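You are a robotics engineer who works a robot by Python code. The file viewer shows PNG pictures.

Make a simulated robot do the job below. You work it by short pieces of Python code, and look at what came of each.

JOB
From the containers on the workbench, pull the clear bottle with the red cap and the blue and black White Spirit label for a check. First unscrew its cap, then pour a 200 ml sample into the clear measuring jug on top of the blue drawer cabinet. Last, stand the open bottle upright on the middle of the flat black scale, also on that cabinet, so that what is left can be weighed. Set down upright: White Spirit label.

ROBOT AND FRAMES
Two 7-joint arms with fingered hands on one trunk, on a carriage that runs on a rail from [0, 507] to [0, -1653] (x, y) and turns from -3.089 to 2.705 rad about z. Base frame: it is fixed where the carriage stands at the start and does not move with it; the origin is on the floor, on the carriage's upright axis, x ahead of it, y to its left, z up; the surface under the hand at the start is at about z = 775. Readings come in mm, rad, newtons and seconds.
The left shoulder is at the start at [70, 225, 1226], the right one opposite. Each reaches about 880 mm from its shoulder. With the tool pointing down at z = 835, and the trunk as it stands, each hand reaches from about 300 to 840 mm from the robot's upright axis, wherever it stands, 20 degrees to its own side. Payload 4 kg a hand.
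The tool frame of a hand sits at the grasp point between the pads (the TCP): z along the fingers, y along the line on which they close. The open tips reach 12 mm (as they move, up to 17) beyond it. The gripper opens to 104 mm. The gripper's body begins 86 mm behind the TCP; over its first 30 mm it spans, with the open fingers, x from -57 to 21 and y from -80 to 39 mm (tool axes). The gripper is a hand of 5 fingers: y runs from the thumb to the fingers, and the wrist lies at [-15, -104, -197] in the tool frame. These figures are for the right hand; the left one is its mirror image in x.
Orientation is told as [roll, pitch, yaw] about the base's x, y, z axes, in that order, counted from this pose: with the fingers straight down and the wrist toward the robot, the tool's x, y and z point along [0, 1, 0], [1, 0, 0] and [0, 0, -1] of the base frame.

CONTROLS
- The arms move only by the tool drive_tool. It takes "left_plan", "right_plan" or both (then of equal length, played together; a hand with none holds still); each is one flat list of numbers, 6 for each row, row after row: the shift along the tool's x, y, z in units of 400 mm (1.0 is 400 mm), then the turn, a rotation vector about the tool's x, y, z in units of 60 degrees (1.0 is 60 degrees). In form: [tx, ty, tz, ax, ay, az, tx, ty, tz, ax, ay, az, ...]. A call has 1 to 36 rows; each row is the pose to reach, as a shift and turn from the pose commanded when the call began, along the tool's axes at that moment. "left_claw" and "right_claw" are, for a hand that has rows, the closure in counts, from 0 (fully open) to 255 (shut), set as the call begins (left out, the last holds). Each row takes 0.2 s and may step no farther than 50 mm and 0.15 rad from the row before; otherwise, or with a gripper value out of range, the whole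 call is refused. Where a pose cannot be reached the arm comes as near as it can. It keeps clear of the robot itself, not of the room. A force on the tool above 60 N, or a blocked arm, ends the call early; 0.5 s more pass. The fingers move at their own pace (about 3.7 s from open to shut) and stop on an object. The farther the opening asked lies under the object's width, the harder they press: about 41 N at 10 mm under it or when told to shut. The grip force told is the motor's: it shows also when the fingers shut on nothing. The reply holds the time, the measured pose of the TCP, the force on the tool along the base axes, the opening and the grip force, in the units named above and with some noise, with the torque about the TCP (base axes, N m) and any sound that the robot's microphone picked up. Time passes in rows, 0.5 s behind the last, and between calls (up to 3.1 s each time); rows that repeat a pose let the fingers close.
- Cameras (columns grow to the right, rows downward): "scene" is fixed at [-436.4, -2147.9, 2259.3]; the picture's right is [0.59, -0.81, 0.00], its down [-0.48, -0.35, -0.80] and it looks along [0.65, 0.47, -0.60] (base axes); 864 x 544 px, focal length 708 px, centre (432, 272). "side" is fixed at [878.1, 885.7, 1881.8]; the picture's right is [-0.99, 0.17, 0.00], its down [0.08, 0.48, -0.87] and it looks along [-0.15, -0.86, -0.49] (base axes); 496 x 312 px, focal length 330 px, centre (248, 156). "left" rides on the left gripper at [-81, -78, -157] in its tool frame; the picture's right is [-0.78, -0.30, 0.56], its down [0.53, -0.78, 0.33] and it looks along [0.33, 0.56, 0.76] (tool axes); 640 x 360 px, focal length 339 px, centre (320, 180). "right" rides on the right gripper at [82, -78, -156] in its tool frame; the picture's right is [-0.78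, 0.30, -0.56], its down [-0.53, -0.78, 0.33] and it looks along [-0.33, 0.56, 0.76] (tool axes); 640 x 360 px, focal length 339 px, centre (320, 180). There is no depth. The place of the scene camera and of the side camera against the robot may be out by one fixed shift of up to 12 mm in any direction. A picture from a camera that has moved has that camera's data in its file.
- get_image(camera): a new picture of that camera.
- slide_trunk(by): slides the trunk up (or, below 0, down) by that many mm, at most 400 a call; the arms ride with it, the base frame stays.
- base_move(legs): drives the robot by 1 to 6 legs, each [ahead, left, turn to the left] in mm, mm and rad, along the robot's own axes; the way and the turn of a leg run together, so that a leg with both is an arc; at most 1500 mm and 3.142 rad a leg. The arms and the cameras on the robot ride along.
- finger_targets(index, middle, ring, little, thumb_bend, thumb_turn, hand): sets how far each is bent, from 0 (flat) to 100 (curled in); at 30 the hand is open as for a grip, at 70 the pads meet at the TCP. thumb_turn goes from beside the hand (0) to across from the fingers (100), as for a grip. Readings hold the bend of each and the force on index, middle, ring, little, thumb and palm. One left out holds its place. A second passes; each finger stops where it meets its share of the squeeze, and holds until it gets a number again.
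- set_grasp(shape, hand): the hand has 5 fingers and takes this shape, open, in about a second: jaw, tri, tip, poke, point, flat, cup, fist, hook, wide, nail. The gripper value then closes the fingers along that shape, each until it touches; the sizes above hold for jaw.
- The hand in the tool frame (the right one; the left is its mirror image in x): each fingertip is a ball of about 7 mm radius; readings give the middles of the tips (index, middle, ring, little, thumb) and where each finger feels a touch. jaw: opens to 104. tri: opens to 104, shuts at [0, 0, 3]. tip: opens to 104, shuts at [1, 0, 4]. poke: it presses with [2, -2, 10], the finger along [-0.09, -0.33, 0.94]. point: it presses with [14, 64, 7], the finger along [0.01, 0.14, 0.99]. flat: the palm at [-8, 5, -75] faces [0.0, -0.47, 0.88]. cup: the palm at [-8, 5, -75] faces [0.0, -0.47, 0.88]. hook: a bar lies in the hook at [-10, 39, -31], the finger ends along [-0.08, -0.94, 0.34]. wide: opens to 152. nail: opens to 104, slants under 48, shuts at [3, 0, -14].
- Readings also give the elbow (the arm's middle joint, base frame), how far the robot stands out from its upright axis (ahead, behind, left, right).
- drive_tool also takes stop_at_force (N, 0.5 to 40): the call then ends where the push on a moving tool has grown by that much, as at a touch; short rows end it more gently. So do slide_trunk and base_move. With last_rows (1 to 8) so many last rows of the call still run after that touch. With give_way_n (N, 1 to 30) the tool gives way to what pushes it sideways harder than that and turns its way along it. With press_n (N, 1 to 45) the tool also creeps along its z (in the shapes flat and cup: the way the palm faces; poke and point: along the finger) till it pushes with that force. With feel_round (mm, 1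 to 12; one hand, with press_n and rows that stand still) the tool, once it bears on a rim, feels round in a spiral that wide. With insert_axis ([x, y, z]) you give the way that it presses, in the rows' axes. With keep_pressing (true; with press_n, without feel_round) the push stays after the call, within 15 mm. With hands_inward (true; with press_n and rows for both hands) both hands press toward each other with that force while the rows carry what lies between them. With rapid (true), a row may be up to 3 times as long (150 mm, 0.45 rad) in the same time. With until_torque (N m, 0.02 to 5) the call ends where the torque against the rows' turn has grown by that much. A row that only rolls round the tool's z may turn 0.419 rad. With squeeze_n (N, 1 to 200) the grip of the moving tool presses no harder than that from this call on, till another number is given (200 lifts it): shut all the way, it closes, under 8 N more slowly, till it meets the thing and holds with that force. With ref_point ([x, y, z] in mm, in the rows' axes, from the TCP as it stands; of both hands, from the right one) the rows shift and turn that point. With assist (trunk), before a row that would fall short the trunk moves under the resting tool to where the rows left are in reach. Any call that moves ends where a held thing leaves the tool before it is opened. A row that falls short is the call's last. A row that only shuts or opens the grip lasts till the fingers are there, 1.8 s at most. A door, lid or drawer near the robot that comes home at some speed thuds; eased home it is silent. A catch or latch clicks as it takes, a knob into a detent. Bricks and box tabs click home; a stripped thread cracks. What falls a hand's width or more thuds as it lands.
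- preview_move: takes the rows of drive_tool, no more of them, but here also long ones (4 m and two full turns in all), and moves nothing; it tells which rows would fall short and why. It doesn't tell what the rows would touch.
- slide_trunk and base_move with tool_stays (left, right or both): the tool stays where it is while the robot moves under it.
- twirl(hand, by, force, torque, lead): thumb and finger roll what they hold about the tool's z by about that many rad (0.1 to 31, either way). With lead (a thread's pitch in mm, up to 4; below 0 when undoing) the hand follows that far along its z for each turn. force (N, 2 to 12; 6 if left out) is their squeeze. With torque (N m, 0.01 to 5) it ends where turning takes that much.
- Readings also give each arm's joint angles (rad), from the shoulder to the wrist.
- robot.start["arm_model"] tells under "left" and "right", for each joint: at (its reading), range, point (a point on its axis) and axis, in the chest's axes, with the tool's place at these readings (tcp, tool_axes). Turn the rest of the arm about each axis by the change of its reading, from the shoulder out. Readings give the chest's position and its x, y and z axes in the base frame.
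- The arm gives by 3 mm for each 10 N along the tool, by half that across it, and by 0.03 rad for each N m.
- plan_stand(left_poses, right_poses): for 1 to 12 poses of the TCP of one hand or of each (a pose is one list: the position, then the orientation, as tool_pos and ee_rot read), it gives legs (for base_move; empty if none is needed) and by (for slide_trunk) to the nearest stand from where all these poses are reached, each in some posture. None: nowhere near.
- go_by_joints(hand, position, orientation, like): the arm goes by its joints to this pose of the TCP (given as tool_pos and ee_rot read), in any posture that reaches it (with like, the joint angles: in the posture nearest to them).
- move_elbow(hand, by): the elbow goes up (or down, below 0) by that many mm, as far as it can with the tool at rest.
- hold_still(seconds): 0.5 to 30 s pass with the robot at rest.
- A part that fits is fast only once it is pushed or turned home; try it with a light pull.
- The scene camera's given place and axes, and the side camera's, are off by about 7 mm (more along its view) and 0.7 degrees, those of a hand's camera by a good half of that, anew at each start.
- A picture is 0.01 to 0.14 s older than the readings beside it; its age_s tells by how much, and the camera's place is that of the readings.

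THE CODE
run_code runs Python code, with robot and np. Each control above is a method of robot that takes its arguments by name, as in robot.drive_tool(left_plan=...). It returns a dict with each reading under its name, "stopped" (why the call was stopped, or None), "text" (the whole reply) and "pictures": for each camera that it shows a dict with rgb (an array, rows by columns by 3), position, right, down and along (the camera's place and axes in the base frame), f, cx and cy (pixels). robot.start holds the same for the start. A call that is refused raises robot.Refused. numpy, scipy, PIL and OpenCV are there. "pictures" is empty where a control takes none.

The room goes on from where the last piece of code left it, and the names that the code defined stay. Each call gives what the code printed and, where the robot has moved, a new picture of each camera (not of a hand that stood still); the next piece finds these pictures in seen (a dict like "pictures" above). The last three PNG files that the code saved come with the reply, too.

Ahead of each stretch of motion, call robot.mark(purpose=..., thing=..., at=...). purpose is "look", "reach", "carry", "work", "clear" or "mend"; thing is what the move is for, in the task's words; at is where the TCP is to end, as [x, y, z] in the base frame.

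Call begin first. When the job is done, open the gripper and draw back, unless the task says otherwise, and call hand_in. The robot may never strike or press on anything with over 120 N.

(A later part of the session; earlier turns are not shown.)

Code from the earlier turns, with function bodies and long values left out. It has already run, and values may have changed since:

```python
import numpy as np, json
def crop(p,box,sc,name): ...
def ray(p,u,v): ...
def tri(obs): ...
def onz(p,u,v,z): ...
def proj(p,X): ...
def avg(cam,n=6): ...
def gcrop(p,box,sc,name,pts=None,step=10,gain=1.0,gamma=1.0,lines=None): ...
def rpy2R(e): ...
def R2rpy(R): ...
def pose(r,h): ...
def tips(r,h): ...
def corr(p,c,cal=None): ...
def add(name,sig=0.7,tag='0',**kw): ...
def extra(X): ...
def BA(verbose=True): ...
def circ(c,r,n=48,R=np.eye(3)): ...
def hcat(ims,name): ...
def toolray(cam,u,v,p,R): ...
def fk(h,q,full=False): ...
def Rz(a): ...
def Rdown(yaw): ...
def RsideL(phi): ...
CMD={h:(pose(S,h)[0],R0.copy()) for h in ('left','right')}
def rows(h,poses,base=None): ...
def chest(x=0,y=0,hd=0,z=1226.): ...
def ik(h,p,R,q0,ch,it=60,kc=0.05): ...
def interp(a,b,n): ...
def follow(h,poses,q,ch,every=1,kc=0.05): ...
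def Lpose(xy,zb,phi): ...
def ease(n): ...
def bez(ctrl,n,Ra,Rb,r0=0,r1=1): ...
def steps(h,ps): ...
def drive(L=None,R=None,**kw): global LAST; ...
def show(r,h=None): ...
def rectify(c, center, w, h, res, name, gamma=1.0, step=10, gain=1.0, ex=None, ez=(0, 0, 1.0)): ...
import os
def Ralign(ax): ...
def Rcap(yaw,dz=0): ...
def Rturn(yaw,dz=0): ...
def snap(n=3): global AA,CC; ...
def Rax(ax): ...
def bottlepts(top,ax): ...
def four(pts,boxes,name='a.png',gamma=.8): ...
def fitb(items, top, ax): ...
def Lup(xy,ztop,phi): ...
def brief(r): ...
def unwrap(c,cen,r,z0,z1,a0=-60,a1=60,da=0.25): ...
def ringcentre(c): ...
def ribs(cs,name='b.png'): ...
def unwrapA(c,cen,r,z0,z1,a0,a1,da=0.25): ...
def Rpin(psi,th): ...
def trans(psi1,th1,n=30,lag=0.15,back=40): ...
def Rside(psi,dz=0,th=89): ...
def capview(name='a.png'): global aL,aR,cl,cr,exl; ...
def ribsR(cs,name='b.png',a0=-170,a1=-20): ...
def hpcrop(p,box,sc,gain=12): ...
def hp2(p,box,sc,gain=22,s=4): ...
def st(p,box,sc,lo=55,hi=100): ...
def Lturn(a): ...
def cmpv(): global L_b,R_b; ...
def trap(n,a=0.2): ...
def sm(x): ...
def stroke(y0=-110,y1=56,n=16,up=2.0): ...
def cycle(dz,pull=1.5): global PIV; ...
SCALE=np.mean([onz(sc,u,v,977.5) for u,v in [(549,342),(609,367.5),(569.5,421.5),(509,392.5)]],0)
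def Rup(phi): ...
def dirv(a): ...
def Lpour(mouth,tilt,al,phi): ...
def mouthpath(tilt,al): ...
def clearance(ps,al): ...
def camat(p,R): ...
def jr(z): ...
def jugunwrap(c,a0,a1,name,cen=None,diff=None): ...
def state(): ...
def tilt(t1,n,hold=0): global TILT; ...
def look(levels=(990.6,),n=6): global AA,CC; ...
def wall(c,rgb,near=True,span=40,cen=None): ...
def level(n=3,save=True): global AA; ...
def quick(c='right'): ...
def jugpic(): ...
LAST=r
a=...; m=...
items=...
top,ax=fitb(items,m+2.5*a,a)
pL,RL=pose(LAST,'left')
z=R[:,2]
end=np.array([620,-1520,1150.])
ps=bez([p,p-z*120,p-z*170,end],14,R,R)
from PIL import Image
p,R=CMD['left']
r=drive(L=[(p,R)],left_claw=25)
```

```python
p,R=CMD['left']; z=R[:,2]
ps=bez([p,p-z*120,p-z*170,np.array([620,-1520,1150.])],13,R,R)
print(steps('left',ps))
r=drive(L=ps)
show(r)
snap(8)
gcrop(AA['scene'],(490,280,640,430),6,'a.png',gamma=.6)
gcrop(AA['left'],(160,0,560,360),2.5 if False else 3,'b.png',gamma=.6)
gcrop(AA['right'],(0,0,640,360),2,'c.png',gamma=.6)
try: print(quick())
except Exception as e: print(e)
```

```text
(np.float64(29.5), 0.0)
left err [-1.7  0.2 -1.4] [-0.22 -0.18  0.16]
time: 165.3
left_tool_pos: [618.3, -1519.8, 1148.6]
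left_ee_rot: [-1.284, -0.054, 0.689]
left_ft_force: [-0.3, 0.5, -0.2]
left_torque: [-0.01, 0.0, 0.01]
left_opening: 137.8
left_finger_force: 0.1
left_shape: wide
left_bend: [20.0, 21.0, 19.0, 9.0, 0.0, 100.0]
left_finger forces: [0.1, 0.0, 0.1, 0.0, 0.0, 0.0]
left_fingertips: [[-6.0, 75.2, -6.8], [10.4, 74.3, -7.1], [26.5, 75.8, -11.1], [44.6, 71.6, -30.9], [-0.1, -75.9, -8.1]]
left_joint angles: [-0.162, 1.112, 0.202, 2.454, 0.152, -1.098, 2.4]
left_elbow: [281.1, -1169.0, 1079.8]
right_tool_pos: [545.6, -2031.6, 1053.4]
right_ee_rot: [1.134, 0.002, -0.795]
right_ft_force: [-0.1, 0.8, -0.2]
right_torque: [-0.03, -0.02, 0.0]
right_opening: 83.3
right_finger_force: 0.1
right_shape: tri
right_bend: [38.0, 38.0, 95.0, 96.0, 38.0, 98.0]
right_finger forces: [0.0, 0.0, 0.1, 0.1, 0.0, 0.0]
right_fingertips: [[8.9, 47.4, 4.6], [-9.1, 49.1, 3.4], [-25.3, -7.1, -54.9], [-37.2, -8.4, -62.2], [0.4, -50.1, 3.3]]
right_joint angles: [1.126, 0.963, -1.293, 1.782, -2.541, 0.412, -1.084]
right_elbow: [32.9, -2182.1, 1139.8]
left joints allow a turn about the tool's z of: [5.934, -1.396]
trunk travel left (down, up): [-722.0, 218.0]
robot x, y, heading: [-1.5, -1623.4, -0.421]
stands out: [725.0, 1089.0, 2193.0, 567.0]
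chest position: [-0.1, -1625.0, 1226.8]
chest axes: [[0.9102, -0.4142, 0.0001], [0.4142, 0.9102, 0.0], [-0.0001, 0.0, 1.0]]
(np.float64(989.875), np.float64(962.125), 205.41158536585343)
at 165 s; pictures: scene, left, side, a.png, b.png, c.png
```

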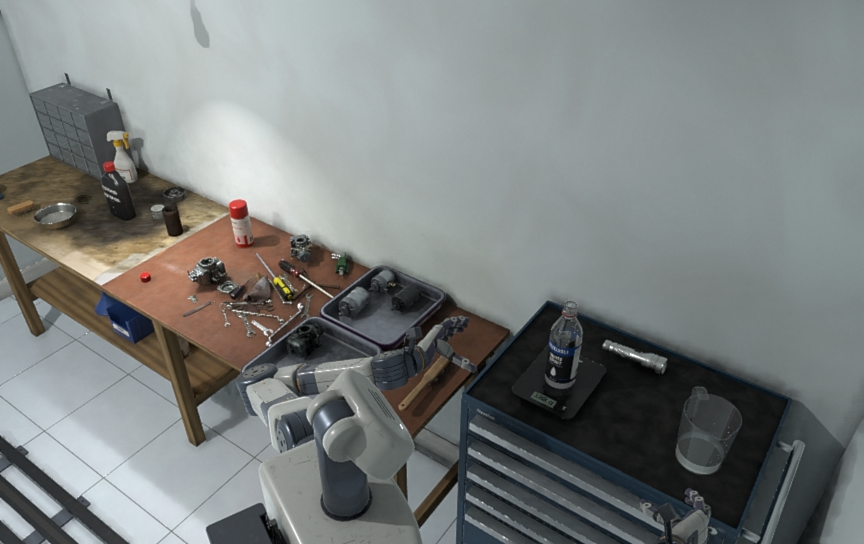

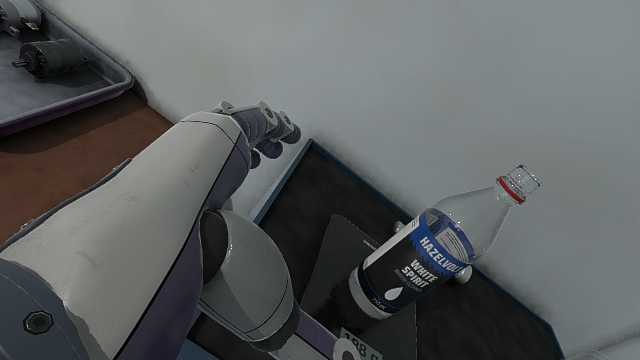

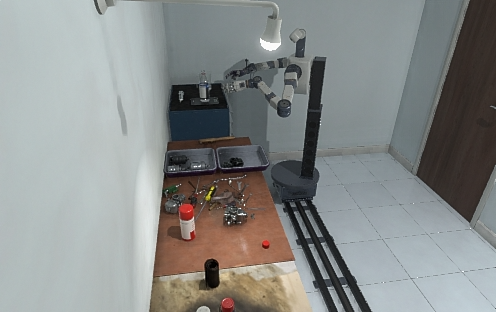

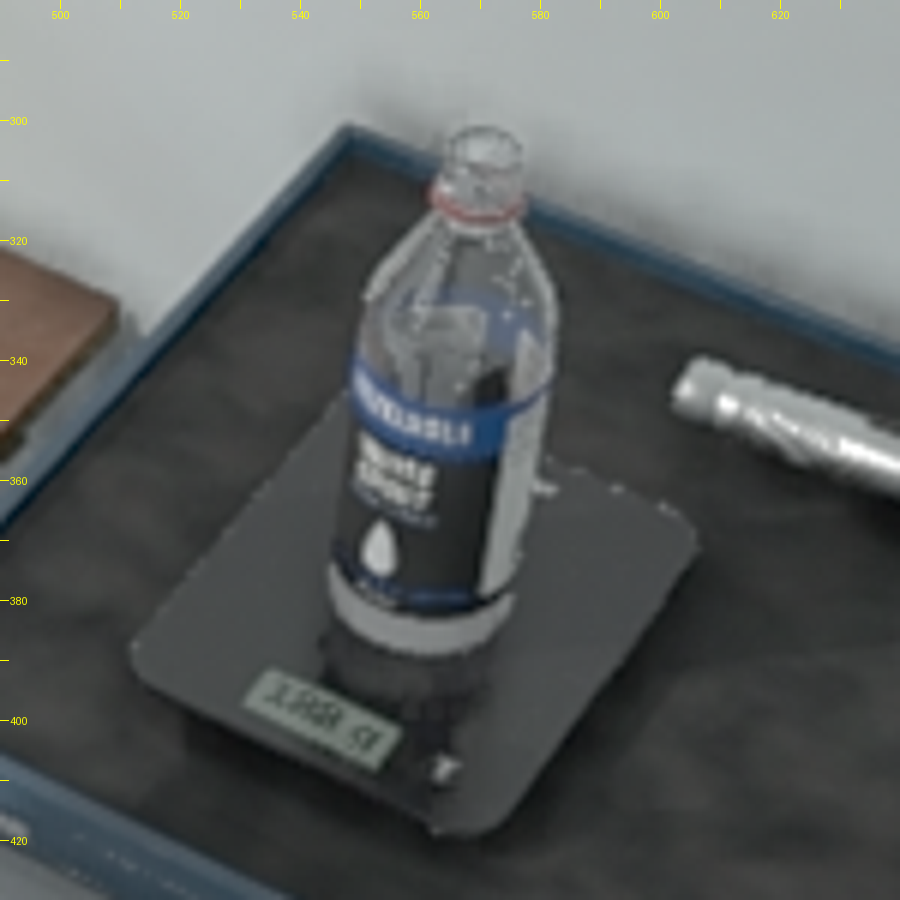

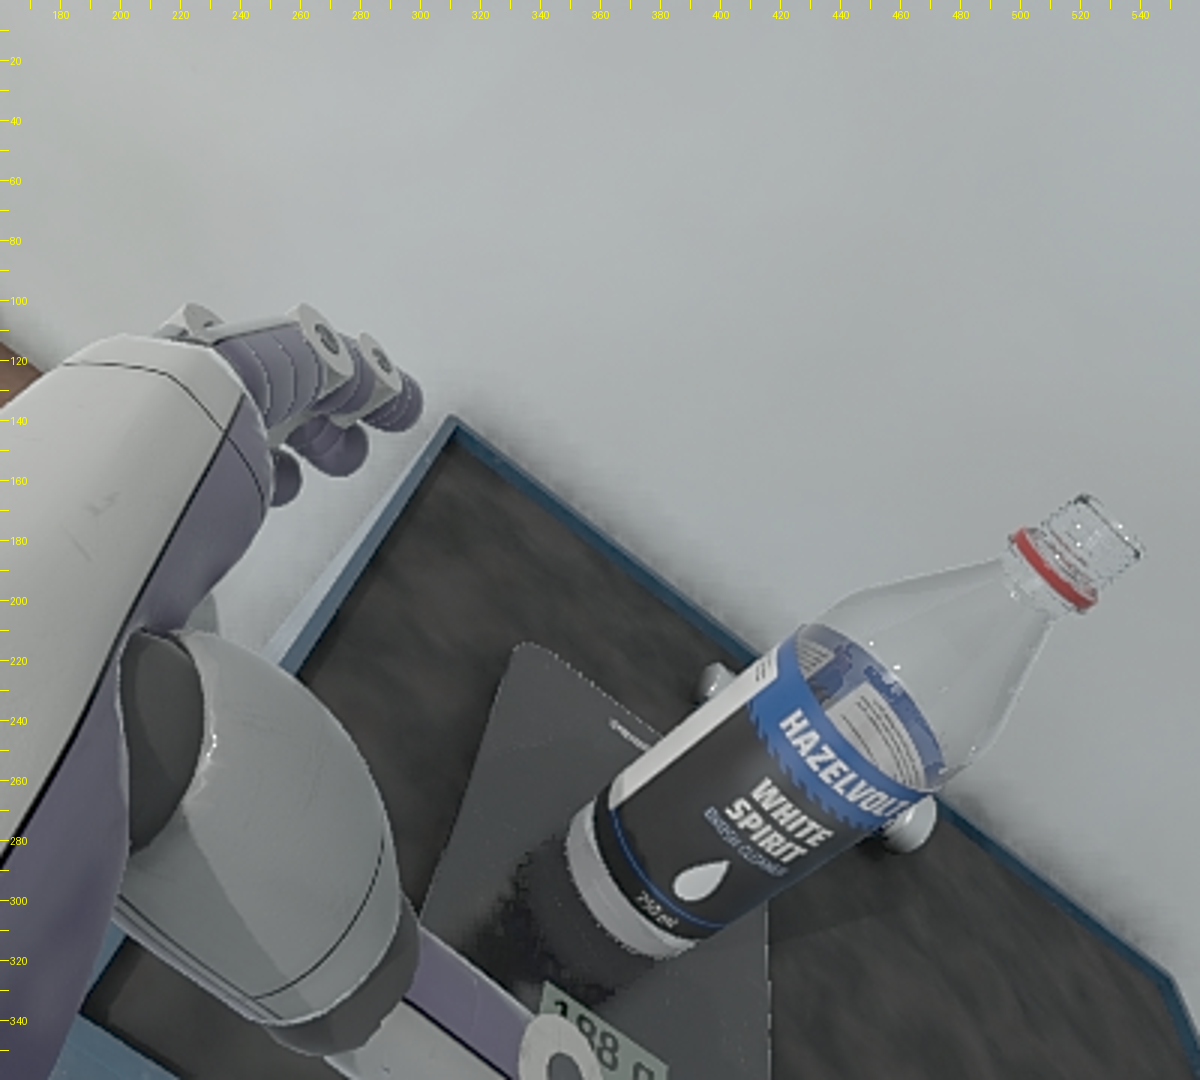

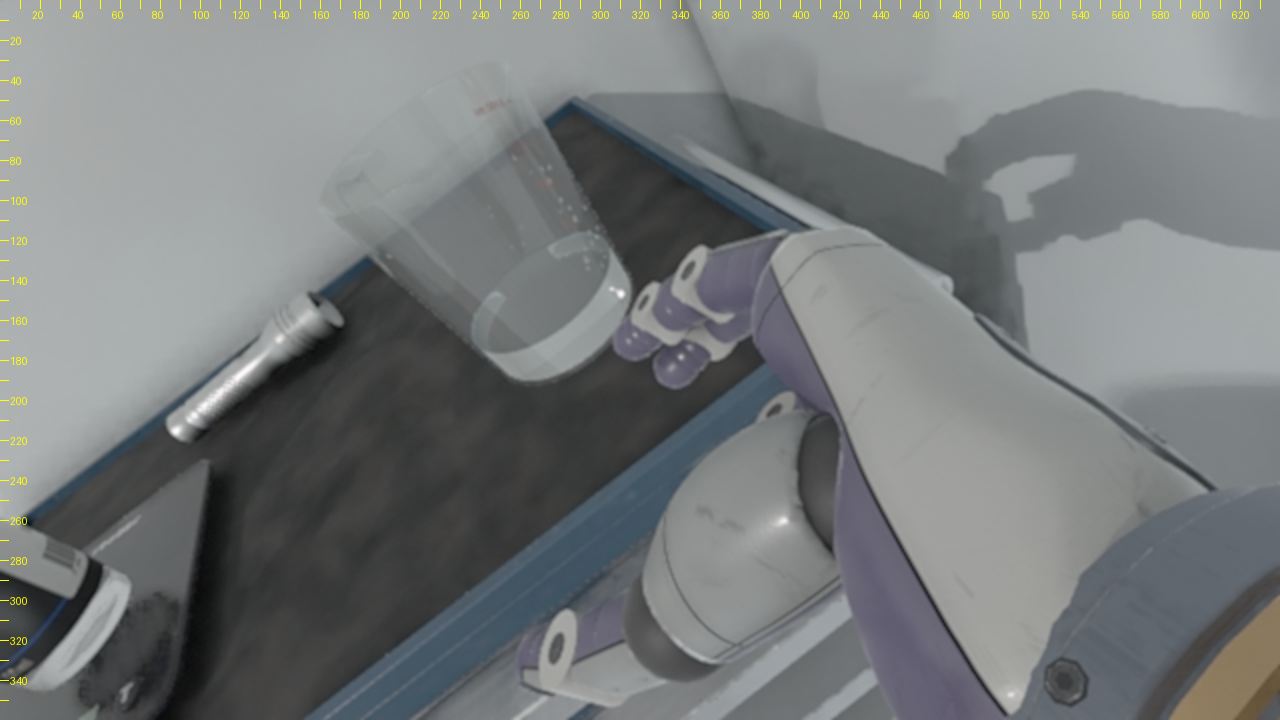

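Request:
hand_in()

```text
Handed in.
```

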